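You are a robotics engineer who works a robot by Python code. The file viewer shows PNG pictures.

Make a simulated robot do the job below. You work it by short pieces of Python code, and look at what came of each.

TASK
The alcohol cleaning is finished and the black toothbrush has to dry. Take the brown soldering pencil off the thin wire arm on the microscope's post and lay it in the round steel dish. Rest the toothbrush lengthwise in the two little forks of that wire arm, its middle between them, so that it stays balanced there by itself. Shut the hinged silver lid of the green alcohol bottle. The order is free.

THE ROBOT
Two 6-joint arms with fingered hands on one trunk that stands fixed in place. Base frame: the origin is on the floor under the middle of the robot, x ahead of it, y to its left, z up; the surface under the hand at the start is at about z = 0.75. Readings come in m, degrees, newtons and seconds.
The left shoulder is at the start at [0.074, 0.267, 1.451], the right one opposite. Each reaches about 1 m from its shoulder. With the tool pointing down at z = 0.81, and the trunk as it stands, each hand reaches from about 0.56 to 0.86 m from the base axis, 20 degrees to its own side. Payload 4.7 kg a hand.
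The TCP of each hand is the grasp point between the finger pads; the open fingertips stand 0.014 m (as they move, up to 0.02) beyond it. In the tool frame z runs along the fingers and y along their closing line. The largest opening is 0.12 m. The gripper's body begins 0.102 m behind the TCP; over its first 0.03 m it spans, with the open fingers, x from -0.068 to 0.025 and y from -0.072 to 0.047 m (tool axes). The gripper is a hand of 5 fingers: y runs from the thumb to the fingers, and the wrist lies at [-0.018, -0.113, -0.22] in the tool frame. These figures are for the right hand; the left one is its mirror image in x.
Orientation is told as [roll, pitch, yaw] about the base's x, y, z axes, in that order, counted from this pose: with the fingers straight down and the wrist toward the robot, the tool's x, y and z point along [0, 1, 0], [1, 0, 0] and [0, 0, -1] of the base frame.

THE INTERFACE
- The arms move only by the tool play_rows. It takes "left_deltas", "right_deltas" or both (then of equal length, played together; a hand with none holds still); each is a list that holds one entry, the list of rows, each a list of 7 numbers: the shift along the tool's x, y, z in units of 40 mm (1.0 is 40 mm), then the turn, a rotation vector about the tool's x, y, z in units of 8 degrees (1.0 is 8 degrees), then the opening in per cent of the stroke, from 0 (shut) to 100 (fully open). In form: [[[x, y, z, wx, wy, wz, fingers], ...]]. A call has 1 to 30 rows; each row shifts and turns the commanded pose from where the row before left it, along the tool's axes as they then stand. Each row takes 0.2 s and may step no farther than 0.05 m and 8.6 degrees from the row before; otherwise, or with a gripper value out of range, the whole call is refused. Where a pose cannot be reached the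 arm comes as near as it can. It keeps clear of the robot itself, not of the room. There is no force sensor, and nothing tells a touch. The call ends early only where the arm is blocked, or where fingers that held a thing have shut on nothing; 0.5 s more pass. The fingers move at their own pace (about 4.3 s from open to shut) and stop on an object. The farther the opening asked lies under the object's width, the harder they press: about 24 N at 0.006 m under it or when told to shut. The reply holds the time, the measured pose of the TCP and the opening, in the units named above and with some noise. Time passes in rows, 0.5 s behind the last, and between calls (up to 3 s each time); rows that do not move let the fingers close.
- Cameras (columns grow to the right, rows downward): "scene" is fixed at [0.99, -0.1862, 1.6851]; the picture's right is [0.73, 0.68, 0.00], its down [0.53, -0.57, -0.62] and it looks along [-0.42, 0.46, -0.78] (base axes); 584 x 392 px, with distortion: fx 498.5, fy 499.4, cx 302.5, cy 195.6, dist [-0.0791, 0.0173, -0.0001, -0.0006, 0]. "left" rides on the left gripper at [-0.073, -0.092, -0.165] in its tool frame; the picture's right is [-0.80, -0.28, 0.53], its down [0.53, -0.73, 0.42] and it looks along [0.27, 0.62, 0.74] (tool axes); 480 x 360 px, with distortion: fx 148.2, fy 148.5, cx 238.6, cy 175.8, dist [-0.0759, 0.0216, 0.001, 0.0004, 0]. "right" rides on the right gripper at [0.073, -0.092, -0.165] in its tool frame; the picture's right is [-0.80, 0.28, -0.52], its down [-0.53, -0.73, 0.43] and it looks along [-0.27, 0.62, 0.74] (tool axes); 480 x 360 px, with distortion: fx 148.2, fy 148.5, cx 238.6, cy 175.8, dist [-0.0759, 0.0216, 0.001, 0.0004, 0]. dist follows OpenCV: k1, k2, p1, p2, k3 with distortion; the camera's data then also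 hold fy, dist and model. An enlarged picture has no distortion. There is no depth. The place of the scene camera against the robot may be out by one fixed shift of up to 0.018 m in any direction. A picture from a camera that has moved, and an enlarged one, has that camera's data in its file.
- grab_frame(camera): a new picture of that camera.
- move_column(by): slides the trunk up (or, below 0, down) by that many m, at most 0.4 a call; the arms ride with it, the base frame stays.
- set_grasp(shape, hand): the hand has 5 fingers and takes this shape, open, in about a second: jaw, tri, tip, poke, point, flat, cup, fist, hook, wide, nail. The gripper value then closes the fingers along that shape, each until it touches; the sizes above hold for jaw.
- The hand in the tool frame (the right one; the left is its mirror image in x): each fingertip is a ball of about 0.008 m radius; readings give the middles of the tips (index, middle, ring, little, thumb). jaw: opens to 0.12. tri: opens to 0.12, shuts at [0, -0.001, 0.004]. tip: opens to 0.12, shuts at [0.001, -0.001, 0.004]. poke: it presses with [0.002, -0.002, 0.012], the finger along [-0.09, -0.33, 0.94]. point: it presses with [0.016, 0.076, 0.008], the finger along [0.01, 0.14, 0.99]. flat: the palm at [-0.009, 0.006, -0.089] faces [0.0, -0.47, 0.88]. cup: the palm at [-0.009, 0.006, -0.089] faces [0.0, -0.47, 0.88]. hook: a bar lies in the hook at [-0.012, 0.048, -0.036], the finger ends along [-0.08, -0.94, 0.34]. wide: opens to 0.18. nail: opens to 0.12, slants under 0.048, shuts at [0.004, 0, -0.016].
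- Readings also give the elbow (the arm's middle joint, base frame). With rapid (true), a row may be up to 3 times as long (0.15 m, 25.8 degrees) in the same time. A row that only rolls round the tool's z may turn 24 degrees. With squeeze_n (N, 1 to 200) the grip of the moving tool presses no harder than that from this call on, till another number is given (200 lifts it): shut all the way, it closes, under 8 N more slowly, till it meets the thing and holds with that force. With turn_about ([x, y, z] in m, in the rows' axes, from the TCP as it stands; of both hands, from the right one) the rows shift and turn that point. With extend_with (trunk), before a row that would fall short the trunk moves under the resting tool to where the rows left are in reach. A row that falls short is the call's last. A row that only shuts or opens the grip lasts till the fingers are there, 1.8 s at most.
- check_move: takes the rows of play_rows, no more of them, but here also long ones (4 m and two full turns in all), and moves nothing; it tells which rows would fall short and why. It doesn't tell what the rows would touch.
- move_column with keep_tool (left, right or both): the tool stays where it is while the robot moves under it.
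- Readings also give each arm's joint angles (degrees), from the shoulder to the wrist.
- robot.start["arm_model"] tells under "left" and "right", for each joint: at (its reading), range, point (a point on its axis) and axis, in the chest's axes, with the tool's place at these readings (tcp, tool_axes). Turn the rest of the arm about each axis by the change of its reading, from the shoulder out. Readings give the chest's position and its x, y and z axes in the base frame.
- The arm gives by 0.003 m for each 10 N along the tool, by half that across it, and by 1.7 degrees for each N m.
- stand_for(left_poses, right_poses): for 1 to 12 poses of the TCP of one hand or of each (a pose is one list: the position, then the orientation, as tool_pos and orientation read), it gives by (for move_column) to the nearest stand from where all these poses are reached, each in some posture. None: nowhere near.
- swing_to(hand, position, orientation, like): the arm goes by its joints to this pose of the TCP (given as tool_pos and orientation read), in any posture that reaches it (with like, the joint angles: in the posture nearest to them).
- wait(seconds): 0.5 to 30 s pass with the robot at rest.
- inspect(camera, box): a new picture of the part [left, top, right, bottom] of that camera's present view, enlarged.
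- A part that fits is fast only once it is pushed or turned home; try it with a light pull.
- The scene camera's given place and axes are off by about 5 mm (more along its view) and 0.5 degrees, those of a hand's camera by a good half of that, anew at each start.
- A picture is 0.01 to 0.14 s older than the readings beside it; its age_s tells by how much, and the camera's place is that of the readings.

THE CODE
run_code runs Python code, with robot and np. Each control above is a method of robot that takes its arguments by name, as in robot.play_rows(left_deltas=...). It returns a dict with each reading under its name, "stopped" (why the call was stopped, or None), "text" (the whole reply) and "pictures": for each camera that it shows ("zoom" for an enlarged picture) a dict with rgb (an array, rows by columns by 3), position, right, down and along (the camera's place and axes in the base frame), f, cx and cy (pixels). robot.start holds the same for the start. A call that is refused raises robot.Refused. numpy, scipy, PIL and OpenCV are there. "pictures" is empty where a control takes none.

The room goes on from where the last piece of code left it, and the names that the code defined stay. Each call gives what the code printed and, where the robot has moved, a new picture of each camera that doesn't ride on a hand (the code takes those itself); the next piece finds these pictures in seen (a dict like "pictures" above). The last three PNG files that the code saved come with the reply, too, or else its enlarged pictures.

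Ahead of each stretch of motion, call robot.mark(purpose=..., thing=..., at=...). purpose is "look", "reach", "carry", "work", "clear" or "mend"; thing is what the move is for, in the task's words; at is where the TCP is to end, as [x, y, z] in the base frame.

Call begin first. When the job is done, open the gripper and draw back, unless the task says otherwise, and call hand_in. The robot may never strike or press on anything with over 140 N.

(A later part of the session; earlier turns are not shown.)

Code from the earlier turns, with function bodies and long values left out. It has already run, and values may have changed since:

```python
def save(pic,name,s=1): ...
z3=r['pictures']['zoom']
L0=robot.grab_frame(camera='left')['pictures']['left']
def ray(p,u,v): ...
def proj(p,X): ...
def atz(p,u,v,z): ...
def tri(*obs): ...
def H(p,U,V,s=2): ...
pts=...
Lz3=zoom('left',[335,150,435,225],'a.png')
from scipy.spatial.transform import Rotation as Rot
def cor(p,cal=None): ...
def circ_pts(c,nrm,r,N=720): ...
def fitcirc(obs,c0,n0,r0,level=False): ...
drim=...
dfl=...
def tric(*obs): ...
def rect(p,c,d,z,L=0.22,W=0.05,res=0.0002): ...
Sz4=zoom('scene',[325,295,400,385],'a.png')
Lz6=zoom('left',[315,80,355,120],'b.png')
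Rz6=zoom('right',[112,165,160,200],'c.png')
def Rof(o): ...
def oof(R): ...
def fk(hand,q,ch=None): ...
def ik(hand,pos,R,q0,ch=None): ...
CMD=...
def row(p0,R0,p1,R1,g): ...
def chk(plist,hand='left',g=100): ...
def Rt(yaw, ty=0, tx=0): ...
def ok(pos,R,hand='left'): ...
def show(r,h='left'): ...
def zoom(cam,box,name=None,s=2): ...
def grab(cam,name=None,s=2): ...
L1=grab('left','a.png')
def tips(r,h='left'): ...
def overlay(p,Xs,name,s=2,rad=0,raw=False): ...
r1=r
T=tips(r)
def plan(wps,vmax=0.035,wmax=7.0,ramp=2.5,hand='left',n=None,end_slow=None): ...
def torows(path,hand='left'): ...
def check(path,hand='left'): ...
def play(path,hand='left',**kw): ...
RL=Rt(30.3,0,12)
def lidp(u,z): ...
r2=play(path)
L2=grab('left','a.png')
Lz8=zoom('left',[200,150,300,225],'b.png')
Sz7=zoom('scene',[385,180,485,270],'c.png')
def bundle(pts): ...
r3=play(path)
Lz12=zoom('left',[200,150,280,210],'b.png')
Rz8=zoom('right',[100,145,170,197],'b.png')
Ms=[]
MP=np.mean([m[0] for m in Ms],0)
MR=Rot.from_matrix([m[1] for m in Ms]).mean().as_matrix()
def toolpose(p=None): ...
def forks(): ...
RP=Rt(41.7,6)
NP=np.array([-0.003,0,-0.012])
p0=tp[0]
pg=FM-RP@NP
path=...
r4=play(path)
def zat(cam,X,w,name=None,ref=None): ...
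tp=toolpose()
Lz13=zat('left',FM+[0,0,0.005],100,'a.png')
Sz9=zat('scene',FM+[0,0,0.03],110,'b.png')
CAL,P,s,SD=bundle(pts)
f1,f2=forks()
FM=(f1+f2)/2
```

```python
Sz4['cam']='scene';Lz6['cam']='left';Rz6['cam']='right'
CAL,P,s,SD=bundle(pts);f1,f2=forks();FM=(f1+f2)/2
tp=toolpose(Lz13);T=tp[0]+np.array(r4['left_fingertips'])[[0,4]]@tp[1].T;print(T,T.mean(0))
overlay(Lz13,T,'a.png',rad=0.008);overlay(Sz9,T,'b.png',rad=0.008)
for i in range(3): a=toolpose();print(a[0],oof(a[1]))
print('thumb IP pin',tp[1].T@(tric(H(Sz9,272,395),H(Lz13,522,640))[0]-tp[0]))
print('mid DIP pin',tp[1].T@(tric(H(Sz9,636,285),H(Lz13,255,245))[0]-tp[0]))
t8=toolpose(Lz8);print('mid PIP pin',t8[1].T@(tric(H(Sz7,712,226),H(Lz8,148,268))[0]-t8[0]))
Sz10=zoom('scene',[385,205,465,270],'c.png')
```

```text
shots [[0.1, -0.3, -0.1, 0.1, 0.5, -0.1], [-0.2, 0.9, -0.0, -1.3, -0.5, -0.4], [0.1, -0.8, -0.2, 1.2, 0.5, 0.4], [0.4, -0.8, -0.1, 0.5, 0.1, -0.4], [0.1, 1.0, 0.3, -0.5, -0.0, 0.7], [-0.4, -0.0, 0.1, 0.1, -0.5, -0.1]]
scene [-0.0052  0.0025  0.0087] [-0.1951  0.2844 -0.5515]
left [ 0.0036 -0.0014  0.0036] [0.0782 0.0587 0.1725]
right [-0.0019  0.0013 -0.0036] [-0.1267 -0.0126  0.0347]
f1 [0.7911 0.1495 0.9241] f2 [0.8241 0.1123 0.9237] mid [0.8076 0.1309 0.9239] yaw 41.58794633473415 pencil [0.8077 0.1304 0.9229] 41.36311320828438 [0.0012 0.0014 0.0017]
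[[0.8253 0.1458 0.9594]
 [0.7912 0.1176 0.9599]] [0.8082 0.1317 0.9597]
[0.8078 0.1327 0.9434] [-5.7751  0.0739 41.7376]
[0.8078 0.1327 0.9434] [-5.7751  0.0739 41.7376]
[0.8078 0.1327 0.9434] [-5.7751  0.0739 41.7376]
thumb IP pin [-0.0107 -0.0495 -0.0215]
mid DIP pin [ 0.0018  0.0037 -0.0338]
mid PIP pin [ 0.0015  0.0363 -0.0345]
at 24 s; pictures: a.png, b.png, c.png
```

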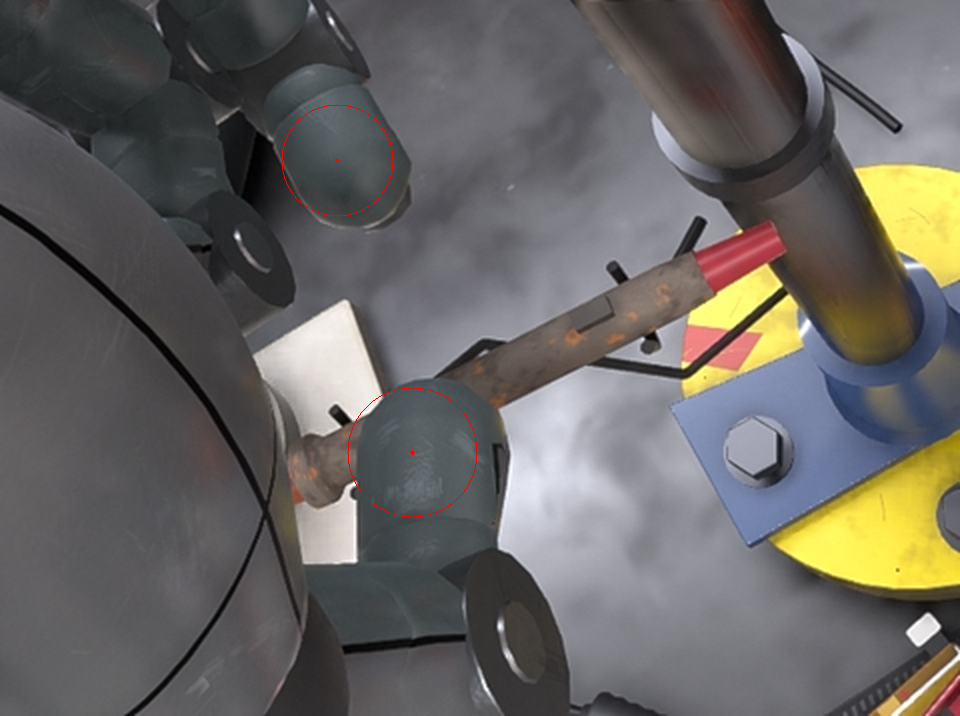

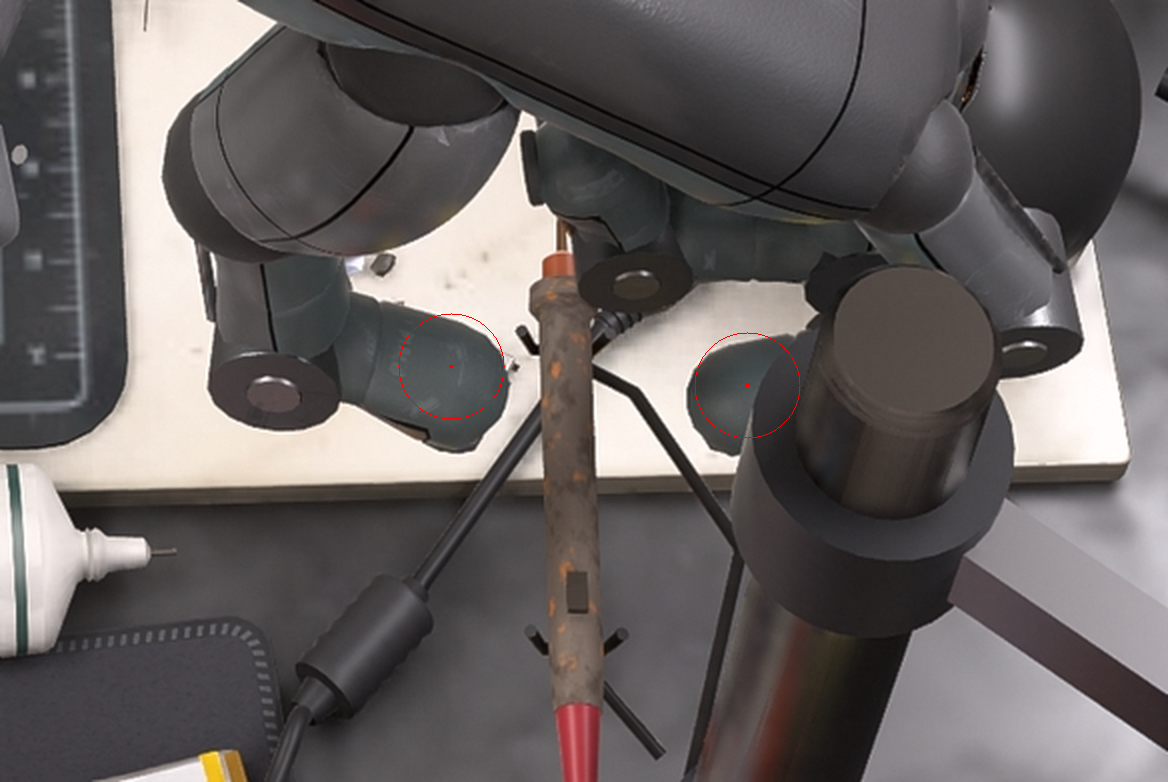

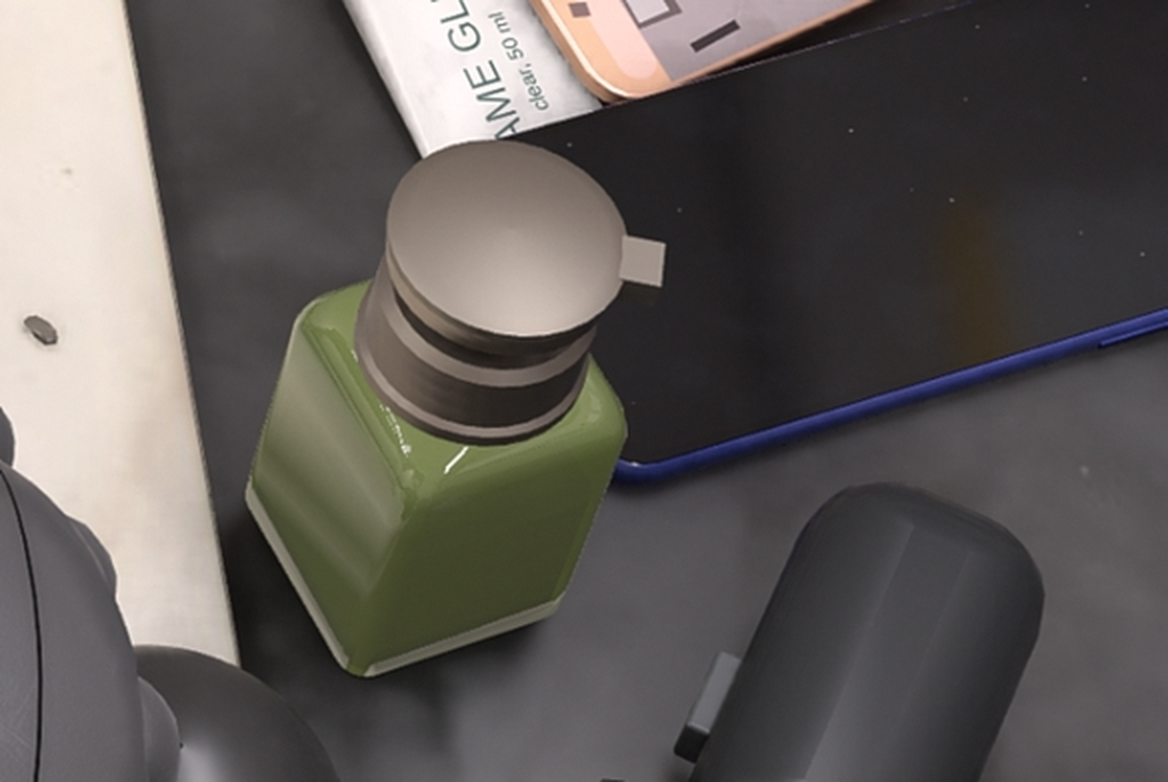

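```python
ti,e1=tric(H(Sz9,745,393),H(Lz13,345,163));tt,e2=tric(H(Sz9,452,388),H(Lz13,430,450))
print(tp[1].T@(ti-tp[0]),e1,tp[1].T@(tt-tp[0]),e2)
NPV=tp[1].T@((ti+tt)/2-tp[0]);print('seen pinch centre in tool',NPV)
PC=(P['end']+P['tip'])/2
D=(f2-f1);D[2]=0;D/=np.linalg.norm(D);Nn=np.array([-D[1],D[0],0])
CMD['left'][0]=tp[0]
NPu=(NPV+np.array([-0.0027,-0.0004,-0.016]))/2
goal=PC-0.001*D-RP@NPu;print(goal,goal-tp[0])
path=plan([(goal,RP,20)],vmax=0.012,ramp=2)
robot.mark(purpose='reach',thing='brown soldering pencil',at=[float(a) for a in goal])
path+= [(goal,RP,0.)]*3
r5=play(path,squeeze_n=5)
```

```text
[-0.0039  0.0215 -0.0144] [0.0001, 0.0001] [-0.003  -0.022  -0.0128] [0.0004, 0.0004]
seen pinch centre in tool [-0.0035 -0.0003 -0.0136]
[0.8063 0.1325 0.9078] [-0.0015 -0.0003 -0.0356]
t 27.4 stopped None
  tool_pos [0.8082, 0.1347, 0.9062]
  orientation [-5.7, 0.1, 41.7]
  gripper_width 0.0005
  fingertips [[-0.005, 0.0072, -0.0142], [0.0105, -0.0046, -0.0673], [0.0286, -0.0081, -0.0751], [0.045, -0.0072, -0.082], [-0.0032, -0.0117, -0.0174]]
  joint angles [44.1, -6.4, 0.0, 64.3, -28.5, -80.9, 58.0]
  chest [0.0074, -0.0002, 1.3604]
  err mm [ 1.8849  2.2291 -1.6086] deg [ 0.1575  0.2742 -0.0003]
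at 27 s; pictures: scene
```

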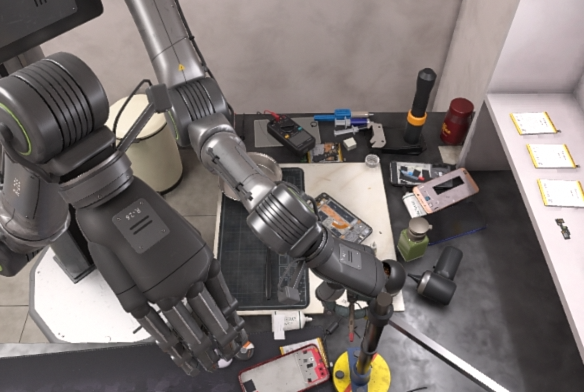

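```python
tp=toolpose();print(tp[0],oof(tp[1]),'cmd',CMD['left'][0])
Lz14=zat('left',FM,100,'a.png');Sz11=zat('scene',FM,100,'b.png')
```

```text
[0.8078 0.1327 0.9067] [-5.7592  0.0856 41.7504] cmd [0.8063 0.1325 0.9078]
at 27 s; pictures: a.png, b.png
```

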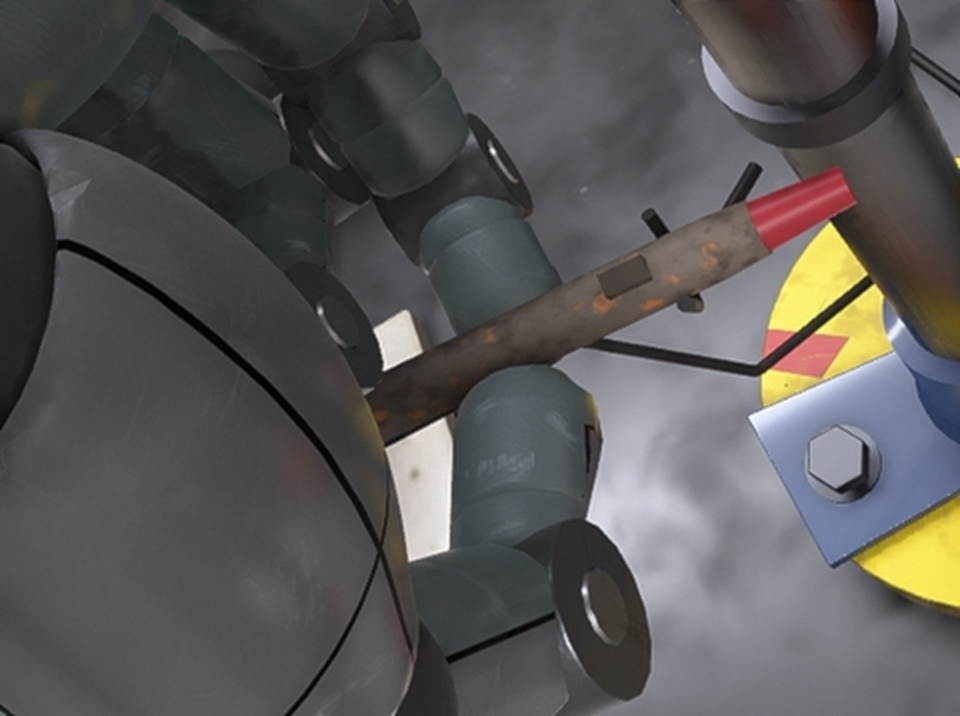

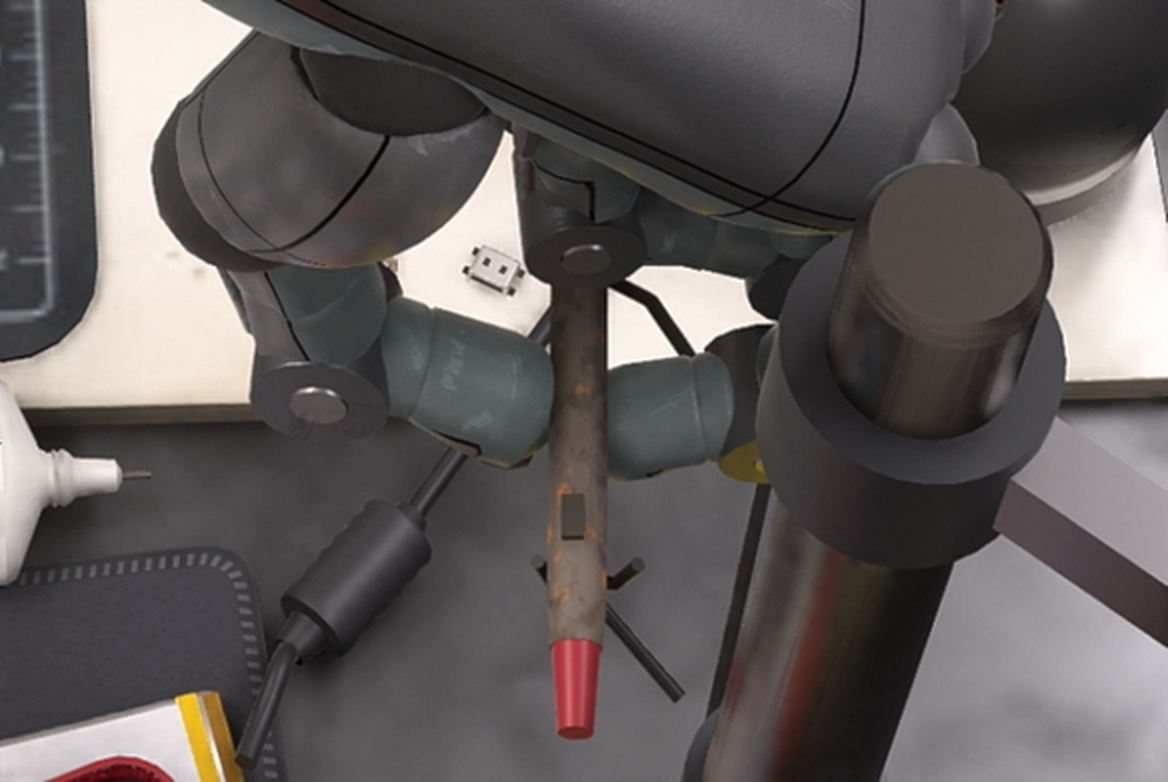

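```python
for nm,o in (('end',(H(Sz11,574,732),H(Lz14,848,186))),('redstart',(H(Sz11,576,645),H(Lz14,758,226))),('button',(H(Sz11,573,516),H(Lz14,624,276))),('spot',(H(Sz11,581,390),H(Lz14,490,335)))):
    X,e=tric(*o);print(nm,X,e,tp[1].T@(X-tp[0]))
print('button before',tric(H(z3,556,474),H(Lz13,590,313)))
Lz15=zoom('left',[215,185,275,230],'a.png');Sz12=zat('scene',FM+[0,0,0.01],60,'b.png')
Rz10=zat('right',FM,70,'c.png')
```

```text
end [0.8387 0.0904 0.9263] [0.0007, 0.0007] [-0.0538 -0.0052 -0.0143]
redstart [0.8313 0.0998 0.927 ] [0.0008, 0.0008] [-0.042  -0.0045 -0.0162]
button [0.8201 0.1124 0.9313] [0.0007, 0.0007] [-0.0257 -0.0045 -0.0222]
spot [0.8088 0.1281 0.9304] [0.0007, 0.0007] [-0.0065 -0.0024 -0.0232]
button before (array([0.8204, 0.1164, 0.927 ]), [0.0002, 0.0002])
at 27 s; pictures: a.png, b.png, c.png
```

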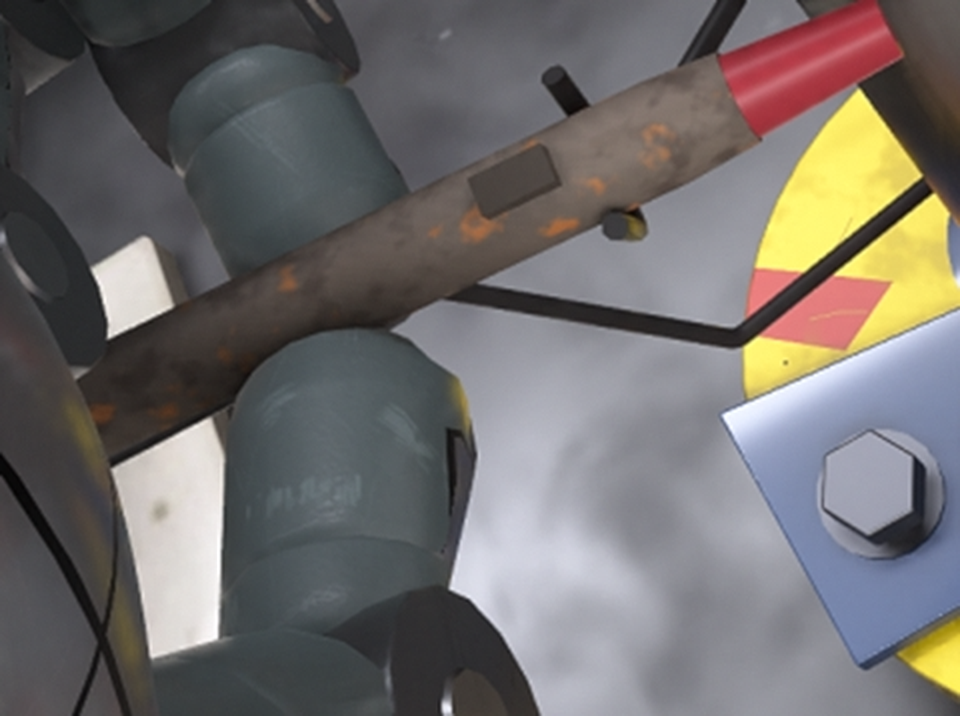

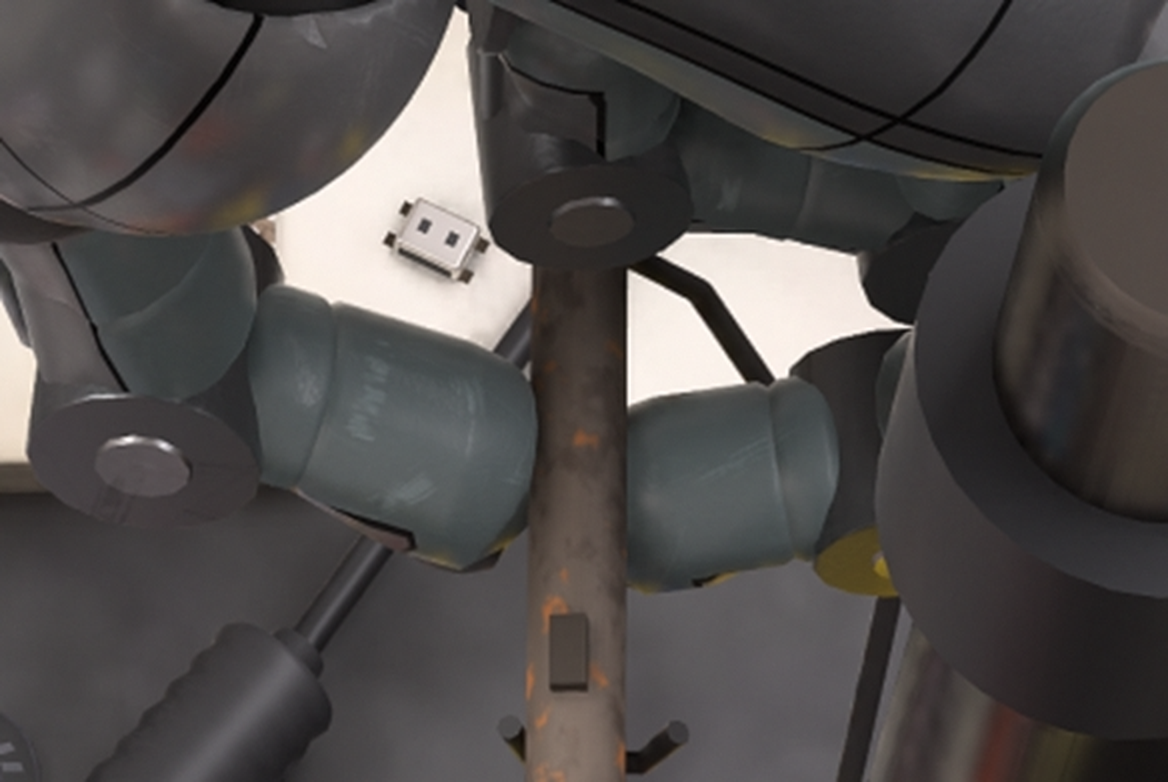

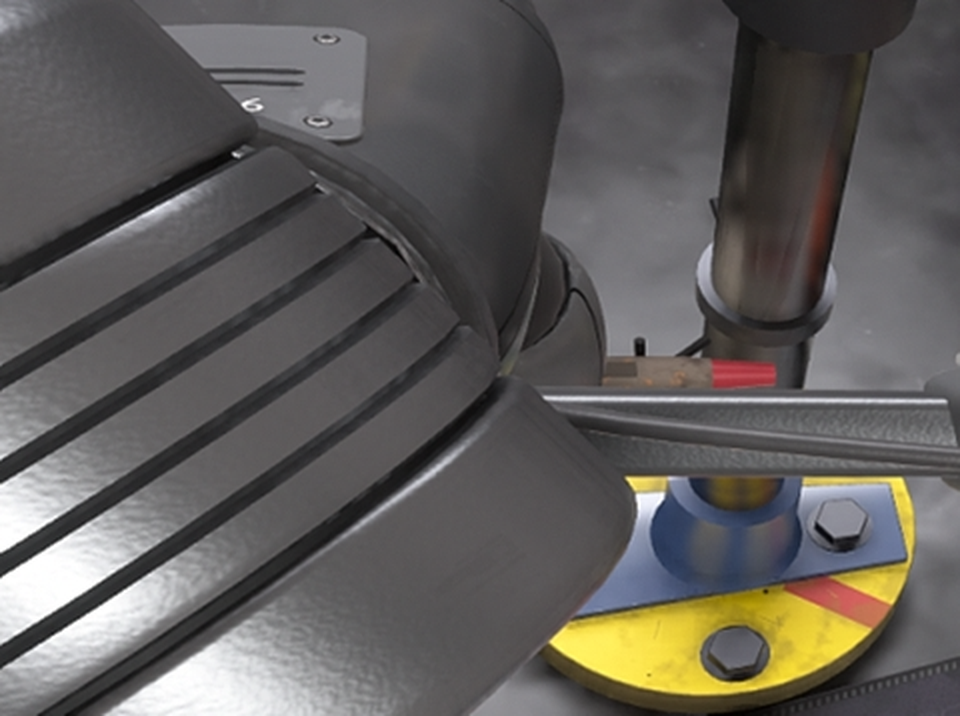

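```python
CMD['left'][0]=tp[0]
robot.mark(purpose='carry',thing='brown soldering pencil',at=[0.39,0.283,0.768])
path=[(tp[0]+[0,0,z],RP,0.) for z in (0.003,0.007,0.010)]
r6=play(path)
tp=toolpose();print(tp[0],oof(tp[1]),'cmd',CMD['left'][0])
Lz16=zoom('left',[215,185,275,230],'a.png');Sz13=zat('scene',FM,100,'b.png')
```

```text
t 28.5 stopped None
  tool_pos [0.807, 0.1326, 0.9163]
  orientation [-5.7, 0.1, 41.7]
  gripper_width 0.0
  fingertips [[-0.0038, 0.0068, -0.014], [0.0103, -0.004, -0.068], [0.03, -0.0062, -0.0758], [0.045, -0.0072, -0.082], [-0.0032, -0.0117, -0.0174]]
  joint angles [44.4, -6.4, 0.0, 65.5, -28.3, -82.2, 57.4]
  chest [0.0072, -0.0004, 1.3604]
  err mm [-0.8364 -0.1477 -0.3572] deg [ 0.1575  0.2742 -0.0003]
[0.8075 0.1328 0.9171] [-5.7147 -0.0537 41.719 ] cmd [0.8078 0.1327 0.9167]
at 28 s; pictures: scene, a.png, b.png
```

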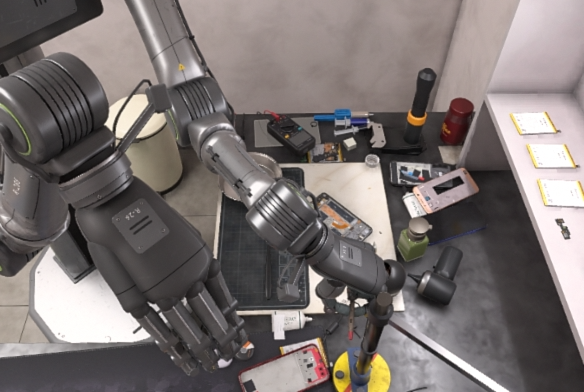

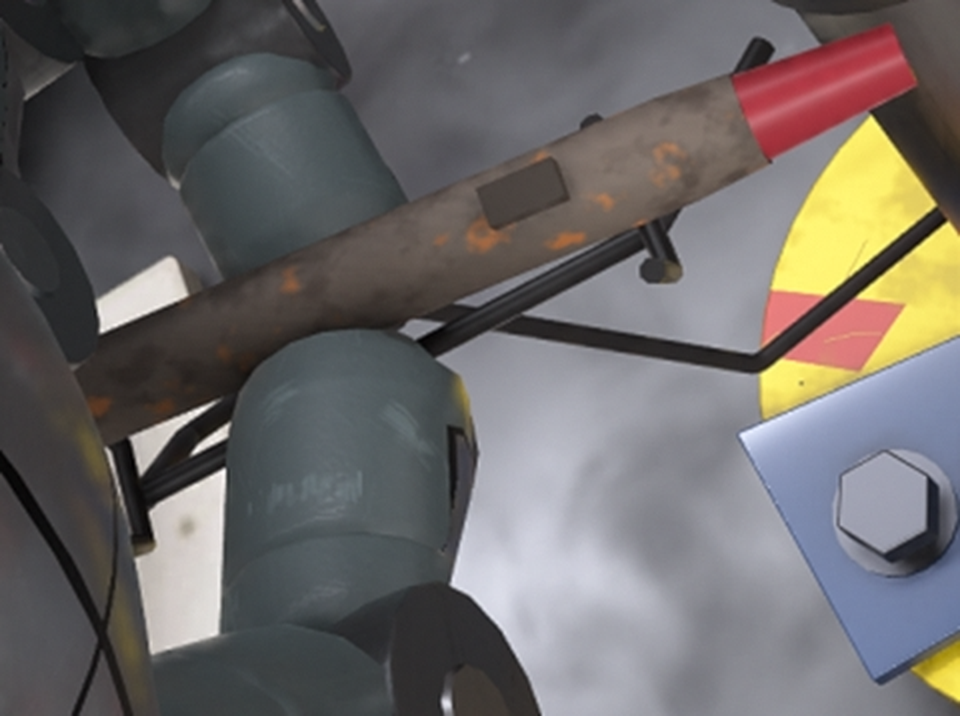

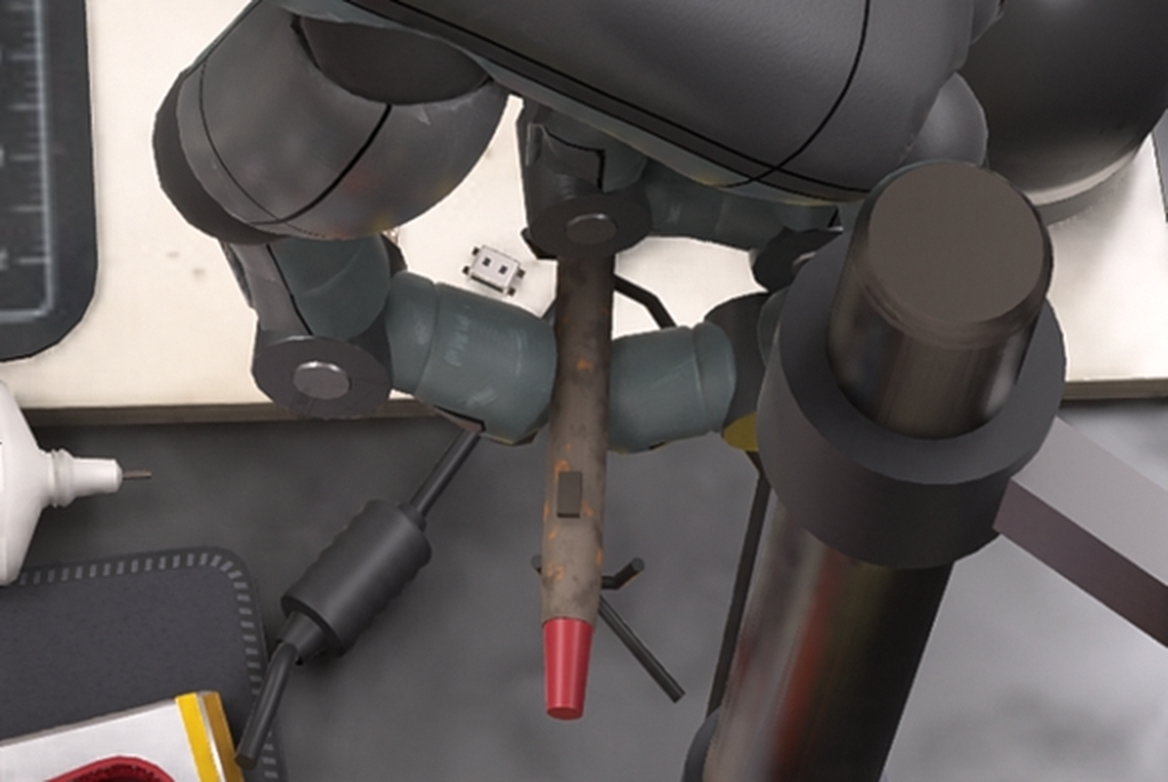

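```python
print('bar at f1',tric(H(Lz16,140,495),H(Sz13,565,275)))
xr,_=fitcirc(drim,P['dishc']+[0,0,0.03],None,0.07,True);xf,_=fitcirc(dfl,P['dishc'],None,0.06,True);print(xr,xf,P['dishc'])
CMD['left'][0]=tp[0]
RD=Rt(-55,-2)
DC=np.array([xf[0],xf[1],xf[2]])
TB=np.array([-0.0035,-0.001,-0.005]) # bottom of the tips in the tool frame
pd=DC+RD@np.array([-0.003,-0.004,0])-RD@TB;print(pd)
p0=tp[0]
path=plan([(p0+[-0.012,0.008,0.022],Rt(41,6),0,1.5),(p0+[-0.09,0.045,0.03],Rt(24,5),0),(pd+[0.09,-0.02,0.105],Rt(-40,1),0),(pd+[0.008,-0.002,0.058],RD,0),(pd+[0,0,0.032],RD,0,1.5)],vmax=0.028,ramp=3)
print(len(path),check(path))
robot.mark(purpose='carry',thing='brown soldering pencil',at=[float(a) for a in pd])
r7=play(path)
```

```text
bar at f1 (array([0.7924, 0.1458, 0.9208]), [0.001, 0.001])
[0.389  0.2824 0.7992 0.0747] [0.3891 0.2829 0.7709 0.0632] [0.3889 0.2824 0.7698]
[0.388  0.2858 0.7659]
23 every row is in reach
t 34.1 stopped None
  tool_pos [0.3881, 0.2873, 0.7998]
  orientation [1.9, 0.0, -55.0]
  gripper_width 0.0
  fingertips [[-0.0038, 0.0068, -0.014], [0.0103, -0.004, -0.068], [0.03, -0.0062, -0.0758], [0.045, -0.0072, -0.082], [-0.0032, -0.0117, -0.0174]]
  joint angles [-12.2, 19.8, 0.0, 119.3, 46.7, -79.3, -48.0]
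  chest [0.003, 0.0009, 1.359]
  err mm [0.1285 1.536  1.856 ] deg [-0.0574  0.0819  0.    ]
at 34 s; pictures: scene
```

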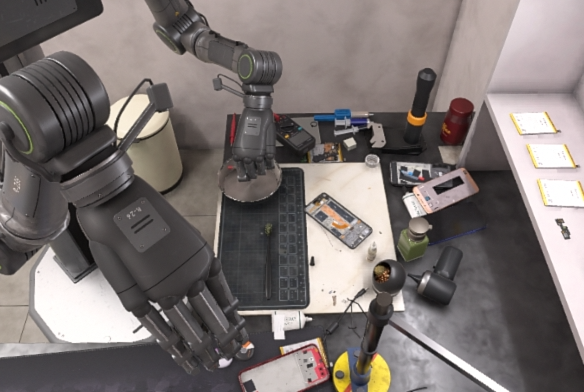

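```python
tp=toolpose();print(tp[0],oof(tp[1]),'cmd',CMD['left'][0])
L3=grab('left','c.png')
Lz17=zat('left',DC,170,'a.png');Sz14=zat('scene',DC+[0,0,0.03],110,'b.png')
```

```text
[0.3878 0.2871 0.8003] [  1.862   -0.0543 -55.0403] cmd [0.388  0.2858 0.7979]
at 34 s; pictures: c.png, a.png, b.png
```

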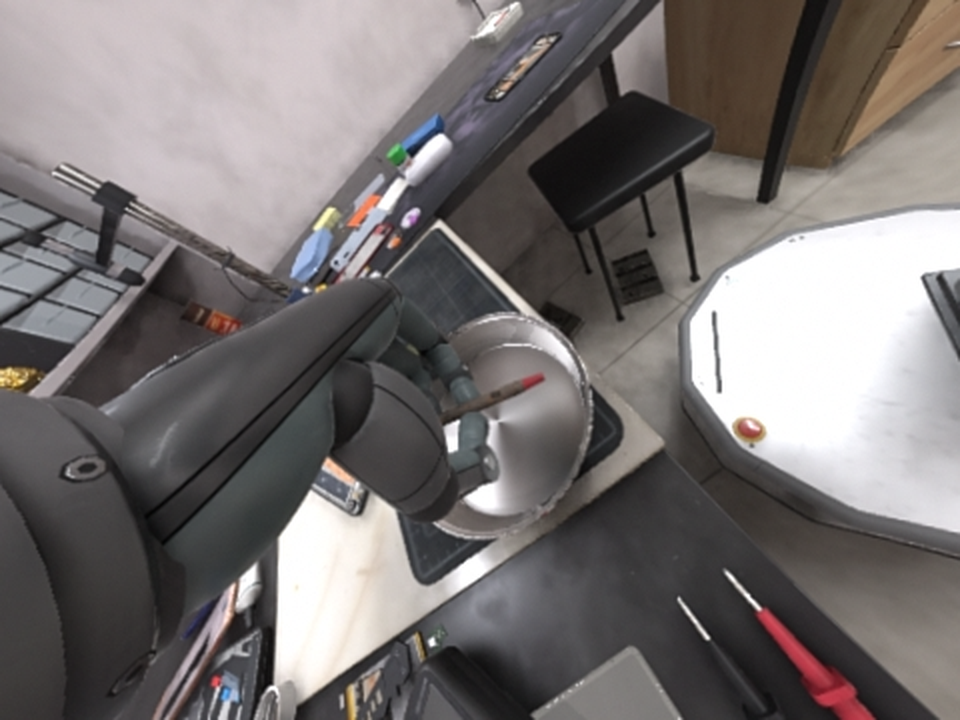

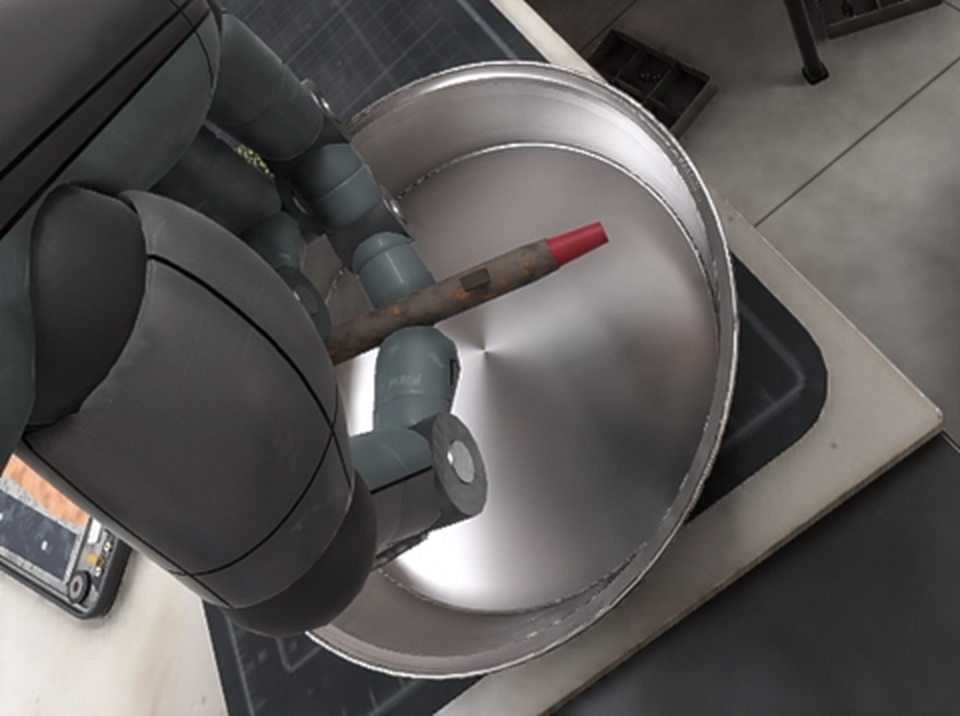

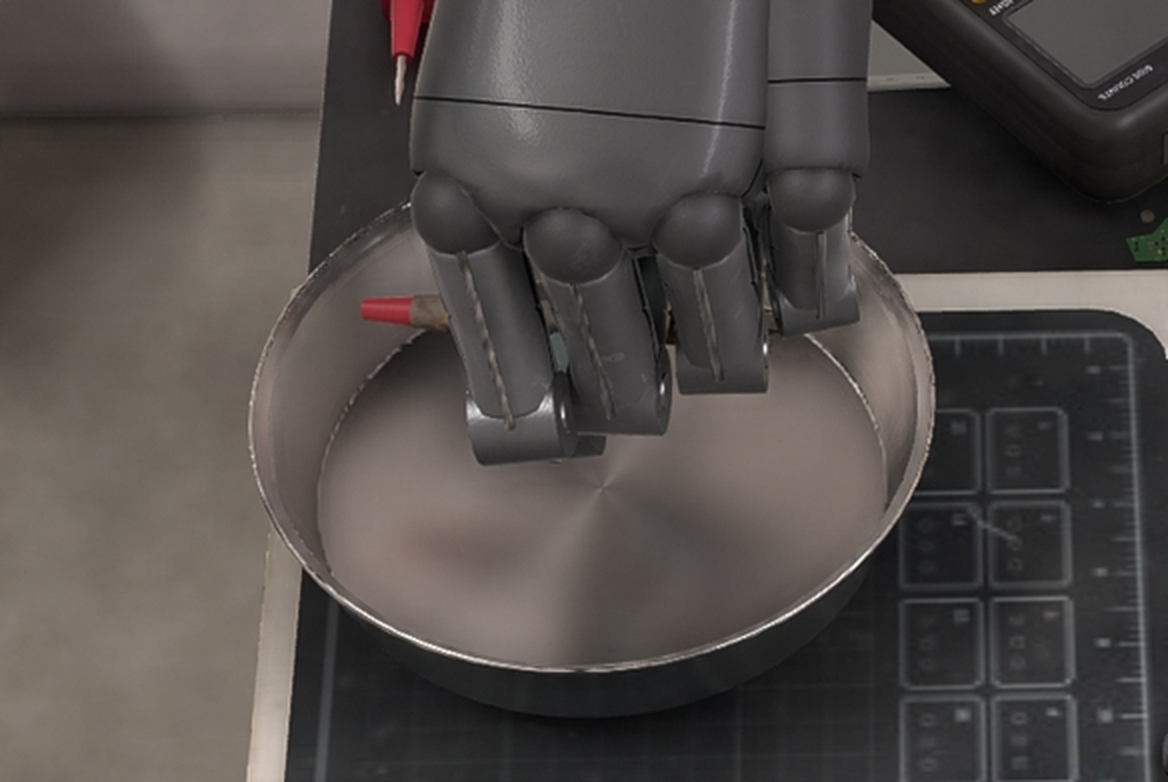

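```python
pts['dishc'].append(H(Lz17,487,351))
CAL,P,s,SD=bundle(pts);f1,f2=forks();FM=(f1+f2)/2
dfl2=dfl+[H(Lz17,*a) for a in [(530,144),(430,172),(640,185),(700,265),(500,612),(400,587),(610,577)]]
xf,e=fitcirc(dfl2,P['dishc'],None,0.06,True);print(xf,e,P['dishc'],SD['dishc'])
X,e=tric(H(Sz14,361,309),H(Lz17,604,232));print('red end',X,e,tp[1].T@(X-tp[0]),np.linalg.norm((X-xf[:3])[:2]))
Sz15=zat('scene',FM,60,'a.png');Rz11=zat('right',FM,50,'b.png');Lz18=zat('left',FM,40,'c.png')
```

```text
shots [[0.1, -0.2, -0.3, 0.0, 0.6, -0.1], [-0.2, 0.9, -0.1, -1.3, -0.5, -0.4], [0.1, -0.8, -0.2, 1.1, 0.5, 0.4], [0.4, -0.9, -0.1, 0.5, 0.1, -0.4], [0.2, 1.0, 0.4, -0.5, -0.1, 0.6], [-0.3, -0.0, 0.1, 0.0, -0.4, -0.0], [-0.2, -0.0, 0.0, 0.0, -0.1, 0.0]]
scene [-0.0055  0.0021  0.0087] [-0.1969  0.2863 -0.536 ]
left [ 0.0033 -0.001   0.0035] [0.0796 0.0803 0.1882]
right [-0.0022  0.0015 -0.004 ] [-0.1424 -0.0065  0.0377]
f1 [0.7906 0.1497 0.924 ] f2 [0.8237 0.1124 0.9236] mid [0.8071 0.1311 0.9238] yaw 41.571484613951434 pencil [0.8073 0.1305 0.9228] 41.34787697753414 [0.0009 0.0009 0.0017]
[0.3887 0.2833 0.7711 0.0631] 0.0002963876300142659 [0.3882 0.2828 0.7695] [0.0007 0.001  0.002 ]
red end [0.3395 0.2613 0.8101] [0.0006, 0.0006] [-0.0541 -0.0064 -0.0116] 0.053901809562368244
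at 34 s; pictures: a.png, b.png, c.png
```

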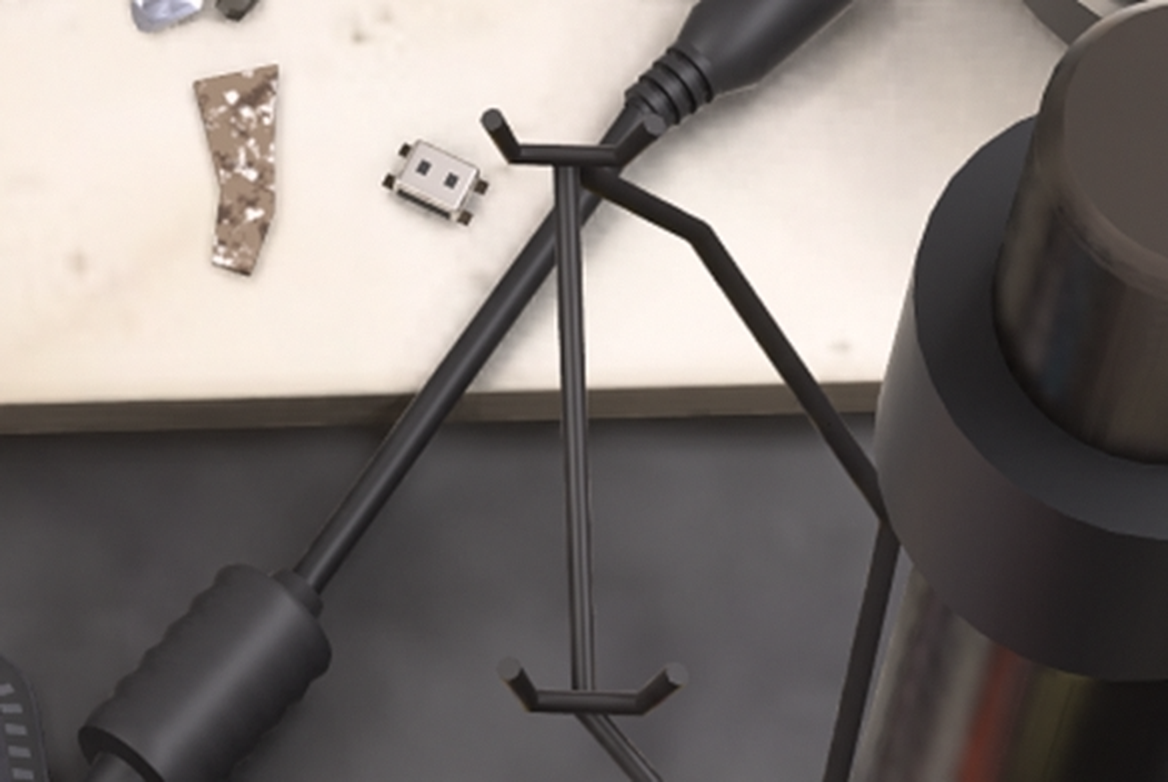

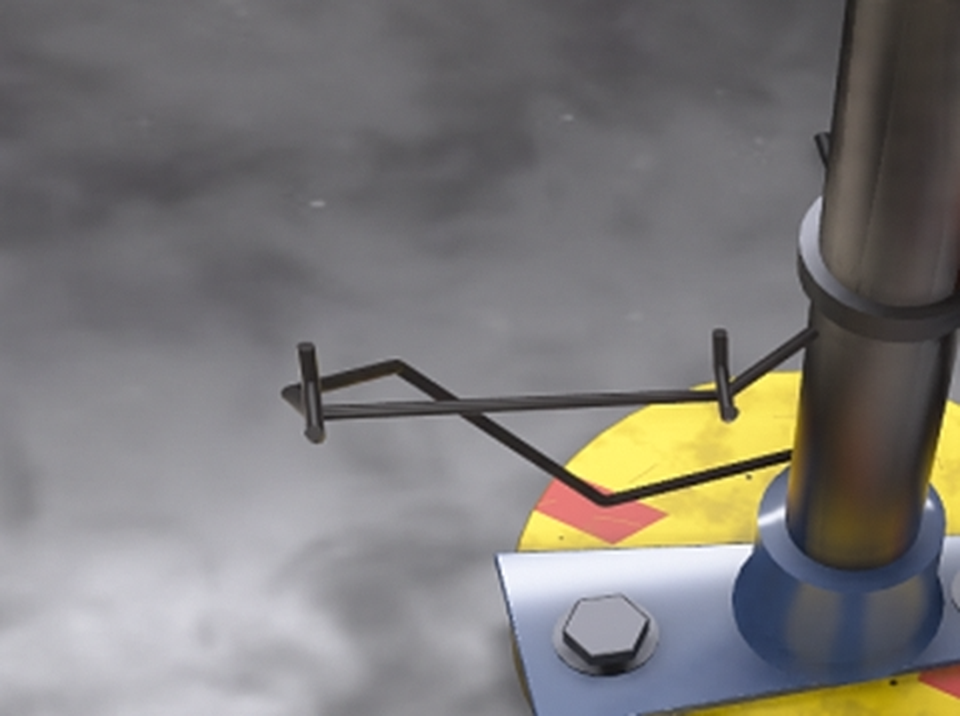

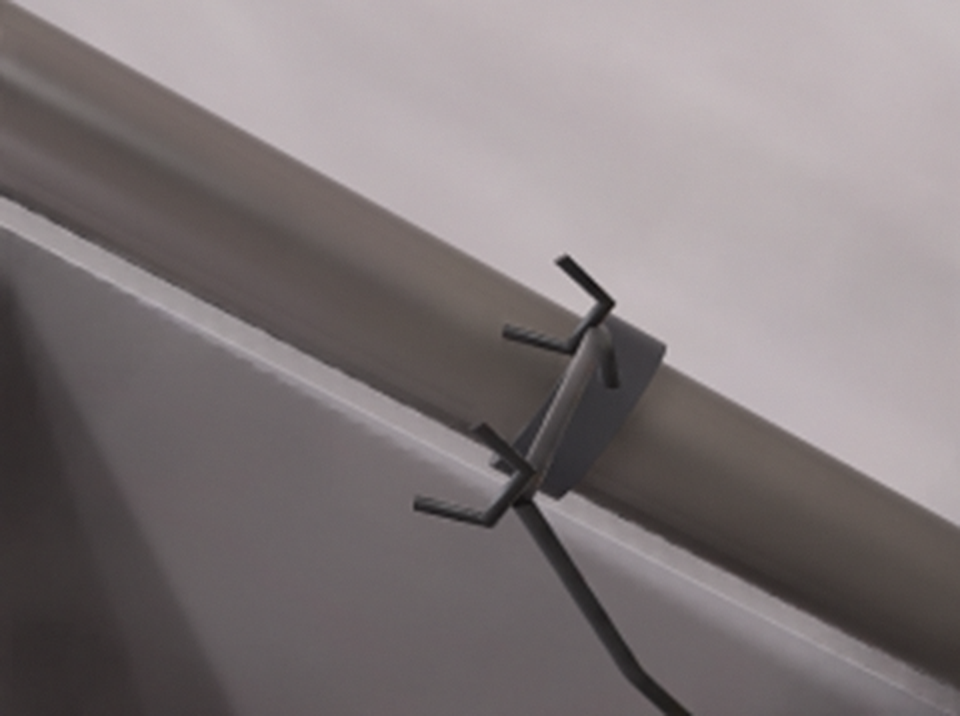

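```python
CMD['left'][0]=tp[0]
pd=np.array([0.3878,0.2864,0.7675])
robot.mark(purpose='carry',thing='brown soldering pencil',at=[float(a) for a in pd])
path=plan([(pd,RD,0)],vmax=0.011,ramp=2)
r8=play(path)
robot.mark(purpose='clear',thing='brown soldering pencil',at=[float(a) for a in pd])
r8=play([(pd,RD,g) for g in (4.,8.,12.,14.)])
tp=toolpose();print(tp[0],oof(tp[1]),'cmd',CMD['left'][0])
Lz19=zat('left',DC,170,'a.png');Sz16=zat('scene',DC+[0,0,0.03],110,'b.png')
```

```text
t 35.4 stopped None
  tool_pos [0.3892, 0.2845, 0.7684]
  orientation [1.9, 0.0, -55.0]
  gripper_width 0.0
  fingertips [[-0.0051, 0.0055, -0.015], [0.0103, -0.004, -0.068], [0.03, -0.0062, -0.0758], [0.045, -0.0072, -0.082], [-0.0032, -0.0117, -0.0174]]
  joint angles [-12.6, 17.5, 0.0, 114.3, 45.7, -76.3, -52.7]
  chest [0.0029, 0.0007, 1.3591]
  err mm [ 1.4 -1.9  0.9] deg [-0.0574  0.0819  0.    ]
t 37.6 stopped None
  tool_pos [0.3897, 0.2843, 0.7687]
  orientation [1.9, -0.1, -55.0]
  gripper_width 0.0208
  fingertips [[-0.0028, 0.019, -0.015], [0.01, -0.0049, -0.0552], [0.0293, -0.0091, -0.0677], [0.043, -0.0095, -0.074], [-0.0023, -0.0167, -0.0166]]
  joint angles [-12.6, 17.5, 0.0, 114.3, 45.7, -76.2, -52.7]
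  chest [0.0029, 0.0005, 1.359]
  err mm [ 1.9 -2.1  1.2] deg [-0.1393  0.0246 -0.0001]
[0.3888 0.2846 0.769 ] [  1.8148  -0.1739 -55.0291] cmd [0.3878 0.2864 0.7675]
at 38 s; pictures: scene, a.png, b.png
```

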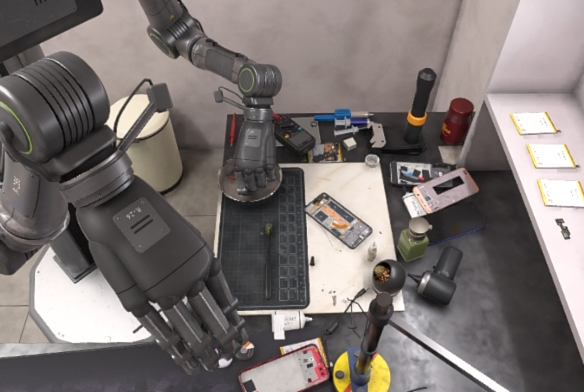

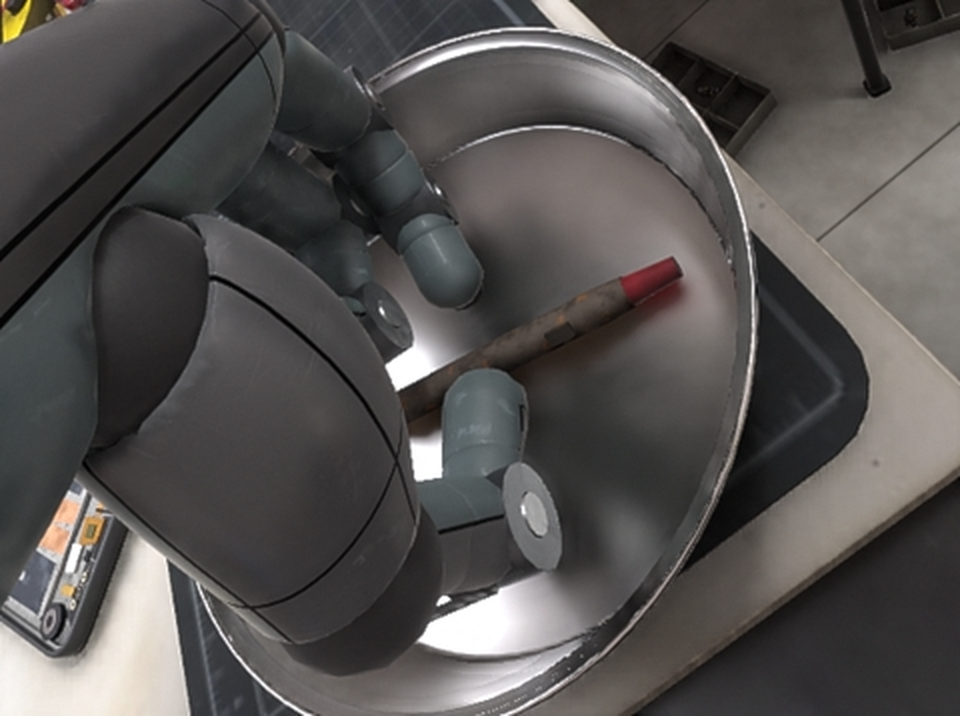

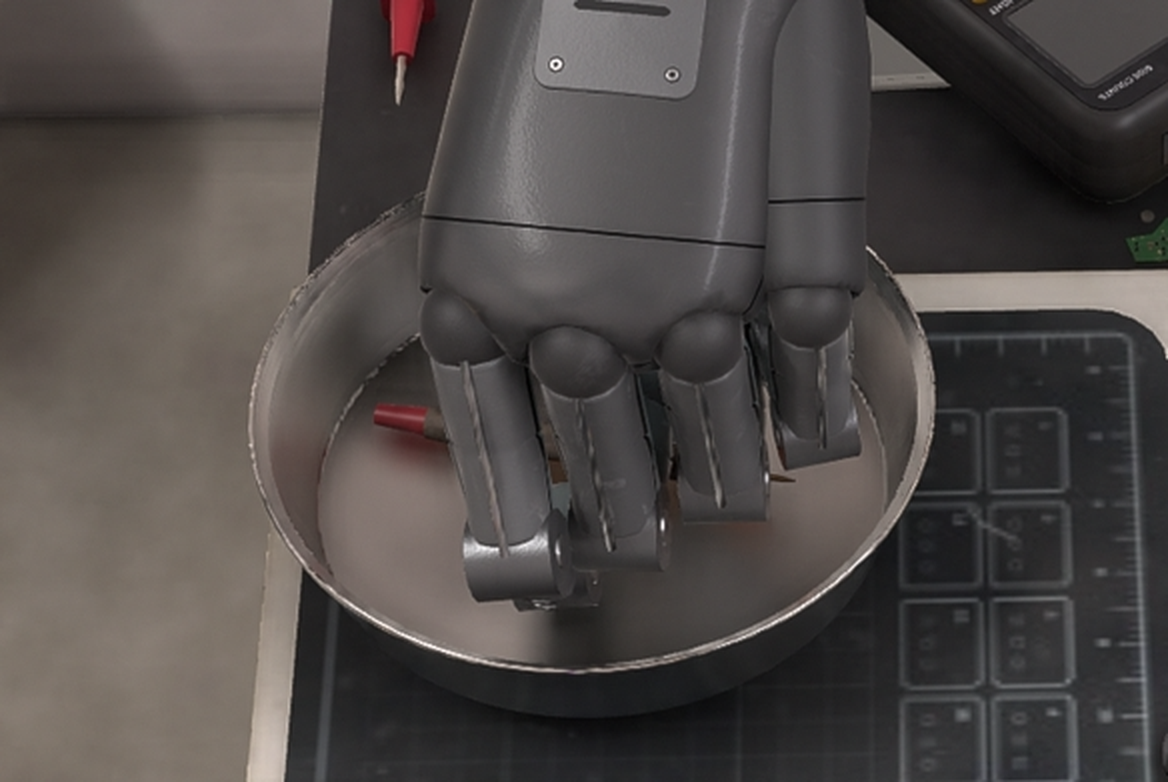

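```python
e=P['tb_end'];he=atz(cor(Lz3),*H(Lz3,437,628)[1:],e[2]);TC=(e+he)/2;TD=(e-he)/np.linalg.norm(e-he)
yawT=np.degrees(np.arctan2(TD[1],TD[0]))-90;ZM=np.mean([P[k][2] for k in('dot','c1','c2','spot')]);print(e,he,TC,yawT,ZM)
RT=Rt(yawT)
pt=TC+0.008*TD-RT@np.array([-0.003,0,0]);pt[2]=ZM-0.004;print(pt)
CMD['left'][0]=tp[0];p0=tp[0]
path=plan([(p0+[0,0,0.03],RD,14,2),(p0+[0.012,-0.008,0.058],Rt(-60,-2),16,1.5),(pt+[-0.05,0.033,0.07],Rt(-118),20),(pt+[-0.004,0.003,0.045],Rt(yawT+1),20),(pt+[0,0,0.027],RT,20,1.3)],vmax=0.03,ramp=2.5)
print(len(path),check(path))
robot.mark(purpose='reach',thing='black toothbrush',at=[float(a) for a in pt])
r9=play(path)
```

```text
[0.6274 0.1059 0.7602] [0.5001 0.2331 0.7602] [0.5637 0.1695 0.7602] -134.9849795836104 0.7579018711742357
[0.5715 0.1617 0.7539]
18 left hand would fall short: row 13, 14 (row 13: joint 5 at its end (1 is at the shoulder); short by 0.003 m and 1.0 degrees; another posture of the arm reaches the last pose; with extend_with the robot looks for a place from which the rows are in reach)
Traceback (most recent call last):
  File "code33", line 10, in <module>
    r9=play(path)
  File "code16", line 26, in play
    c=check(path,hand); assert c.startswith('every'),c
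                               ~~~~~~~~~~~~^^^^^^^^^
AssertionError: left hand would fall short: row 13, 14 (row 13: joint 5 at its end (1 is at the shoulder); short by 0.003 m and 1.0 degrees; another posture of the arm reaches the last pose; with extend_with the robot looks for a place from which the rows are in reach)
at 38 s; pictures: scene
```

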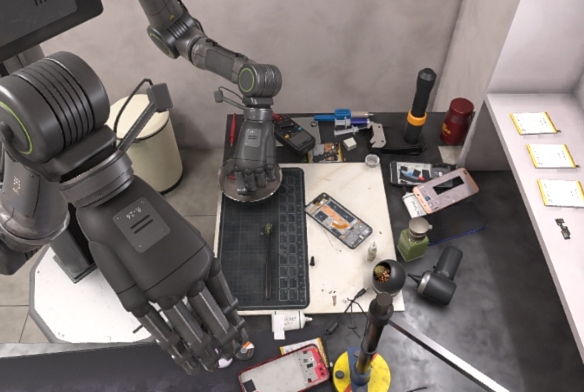

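```python
tp=toolpose();print(tp[0],oof(tp[1]),'cmd',CMD['left'][0])
Lz20=zat('left',TC-0.02*TD,150,'a.png');Sz17=zat('scene',TC,130,'b.png');Rz12=zat('right',TC,130,'c.png')
```

```text
[0.3888 0.2846 0.769 ] [  1.8148  -0.1739 -55.0291] cmd [0.3888 0.2846 0.769 ]
at 38 s; pictures: a.png, b.png, c.png
```

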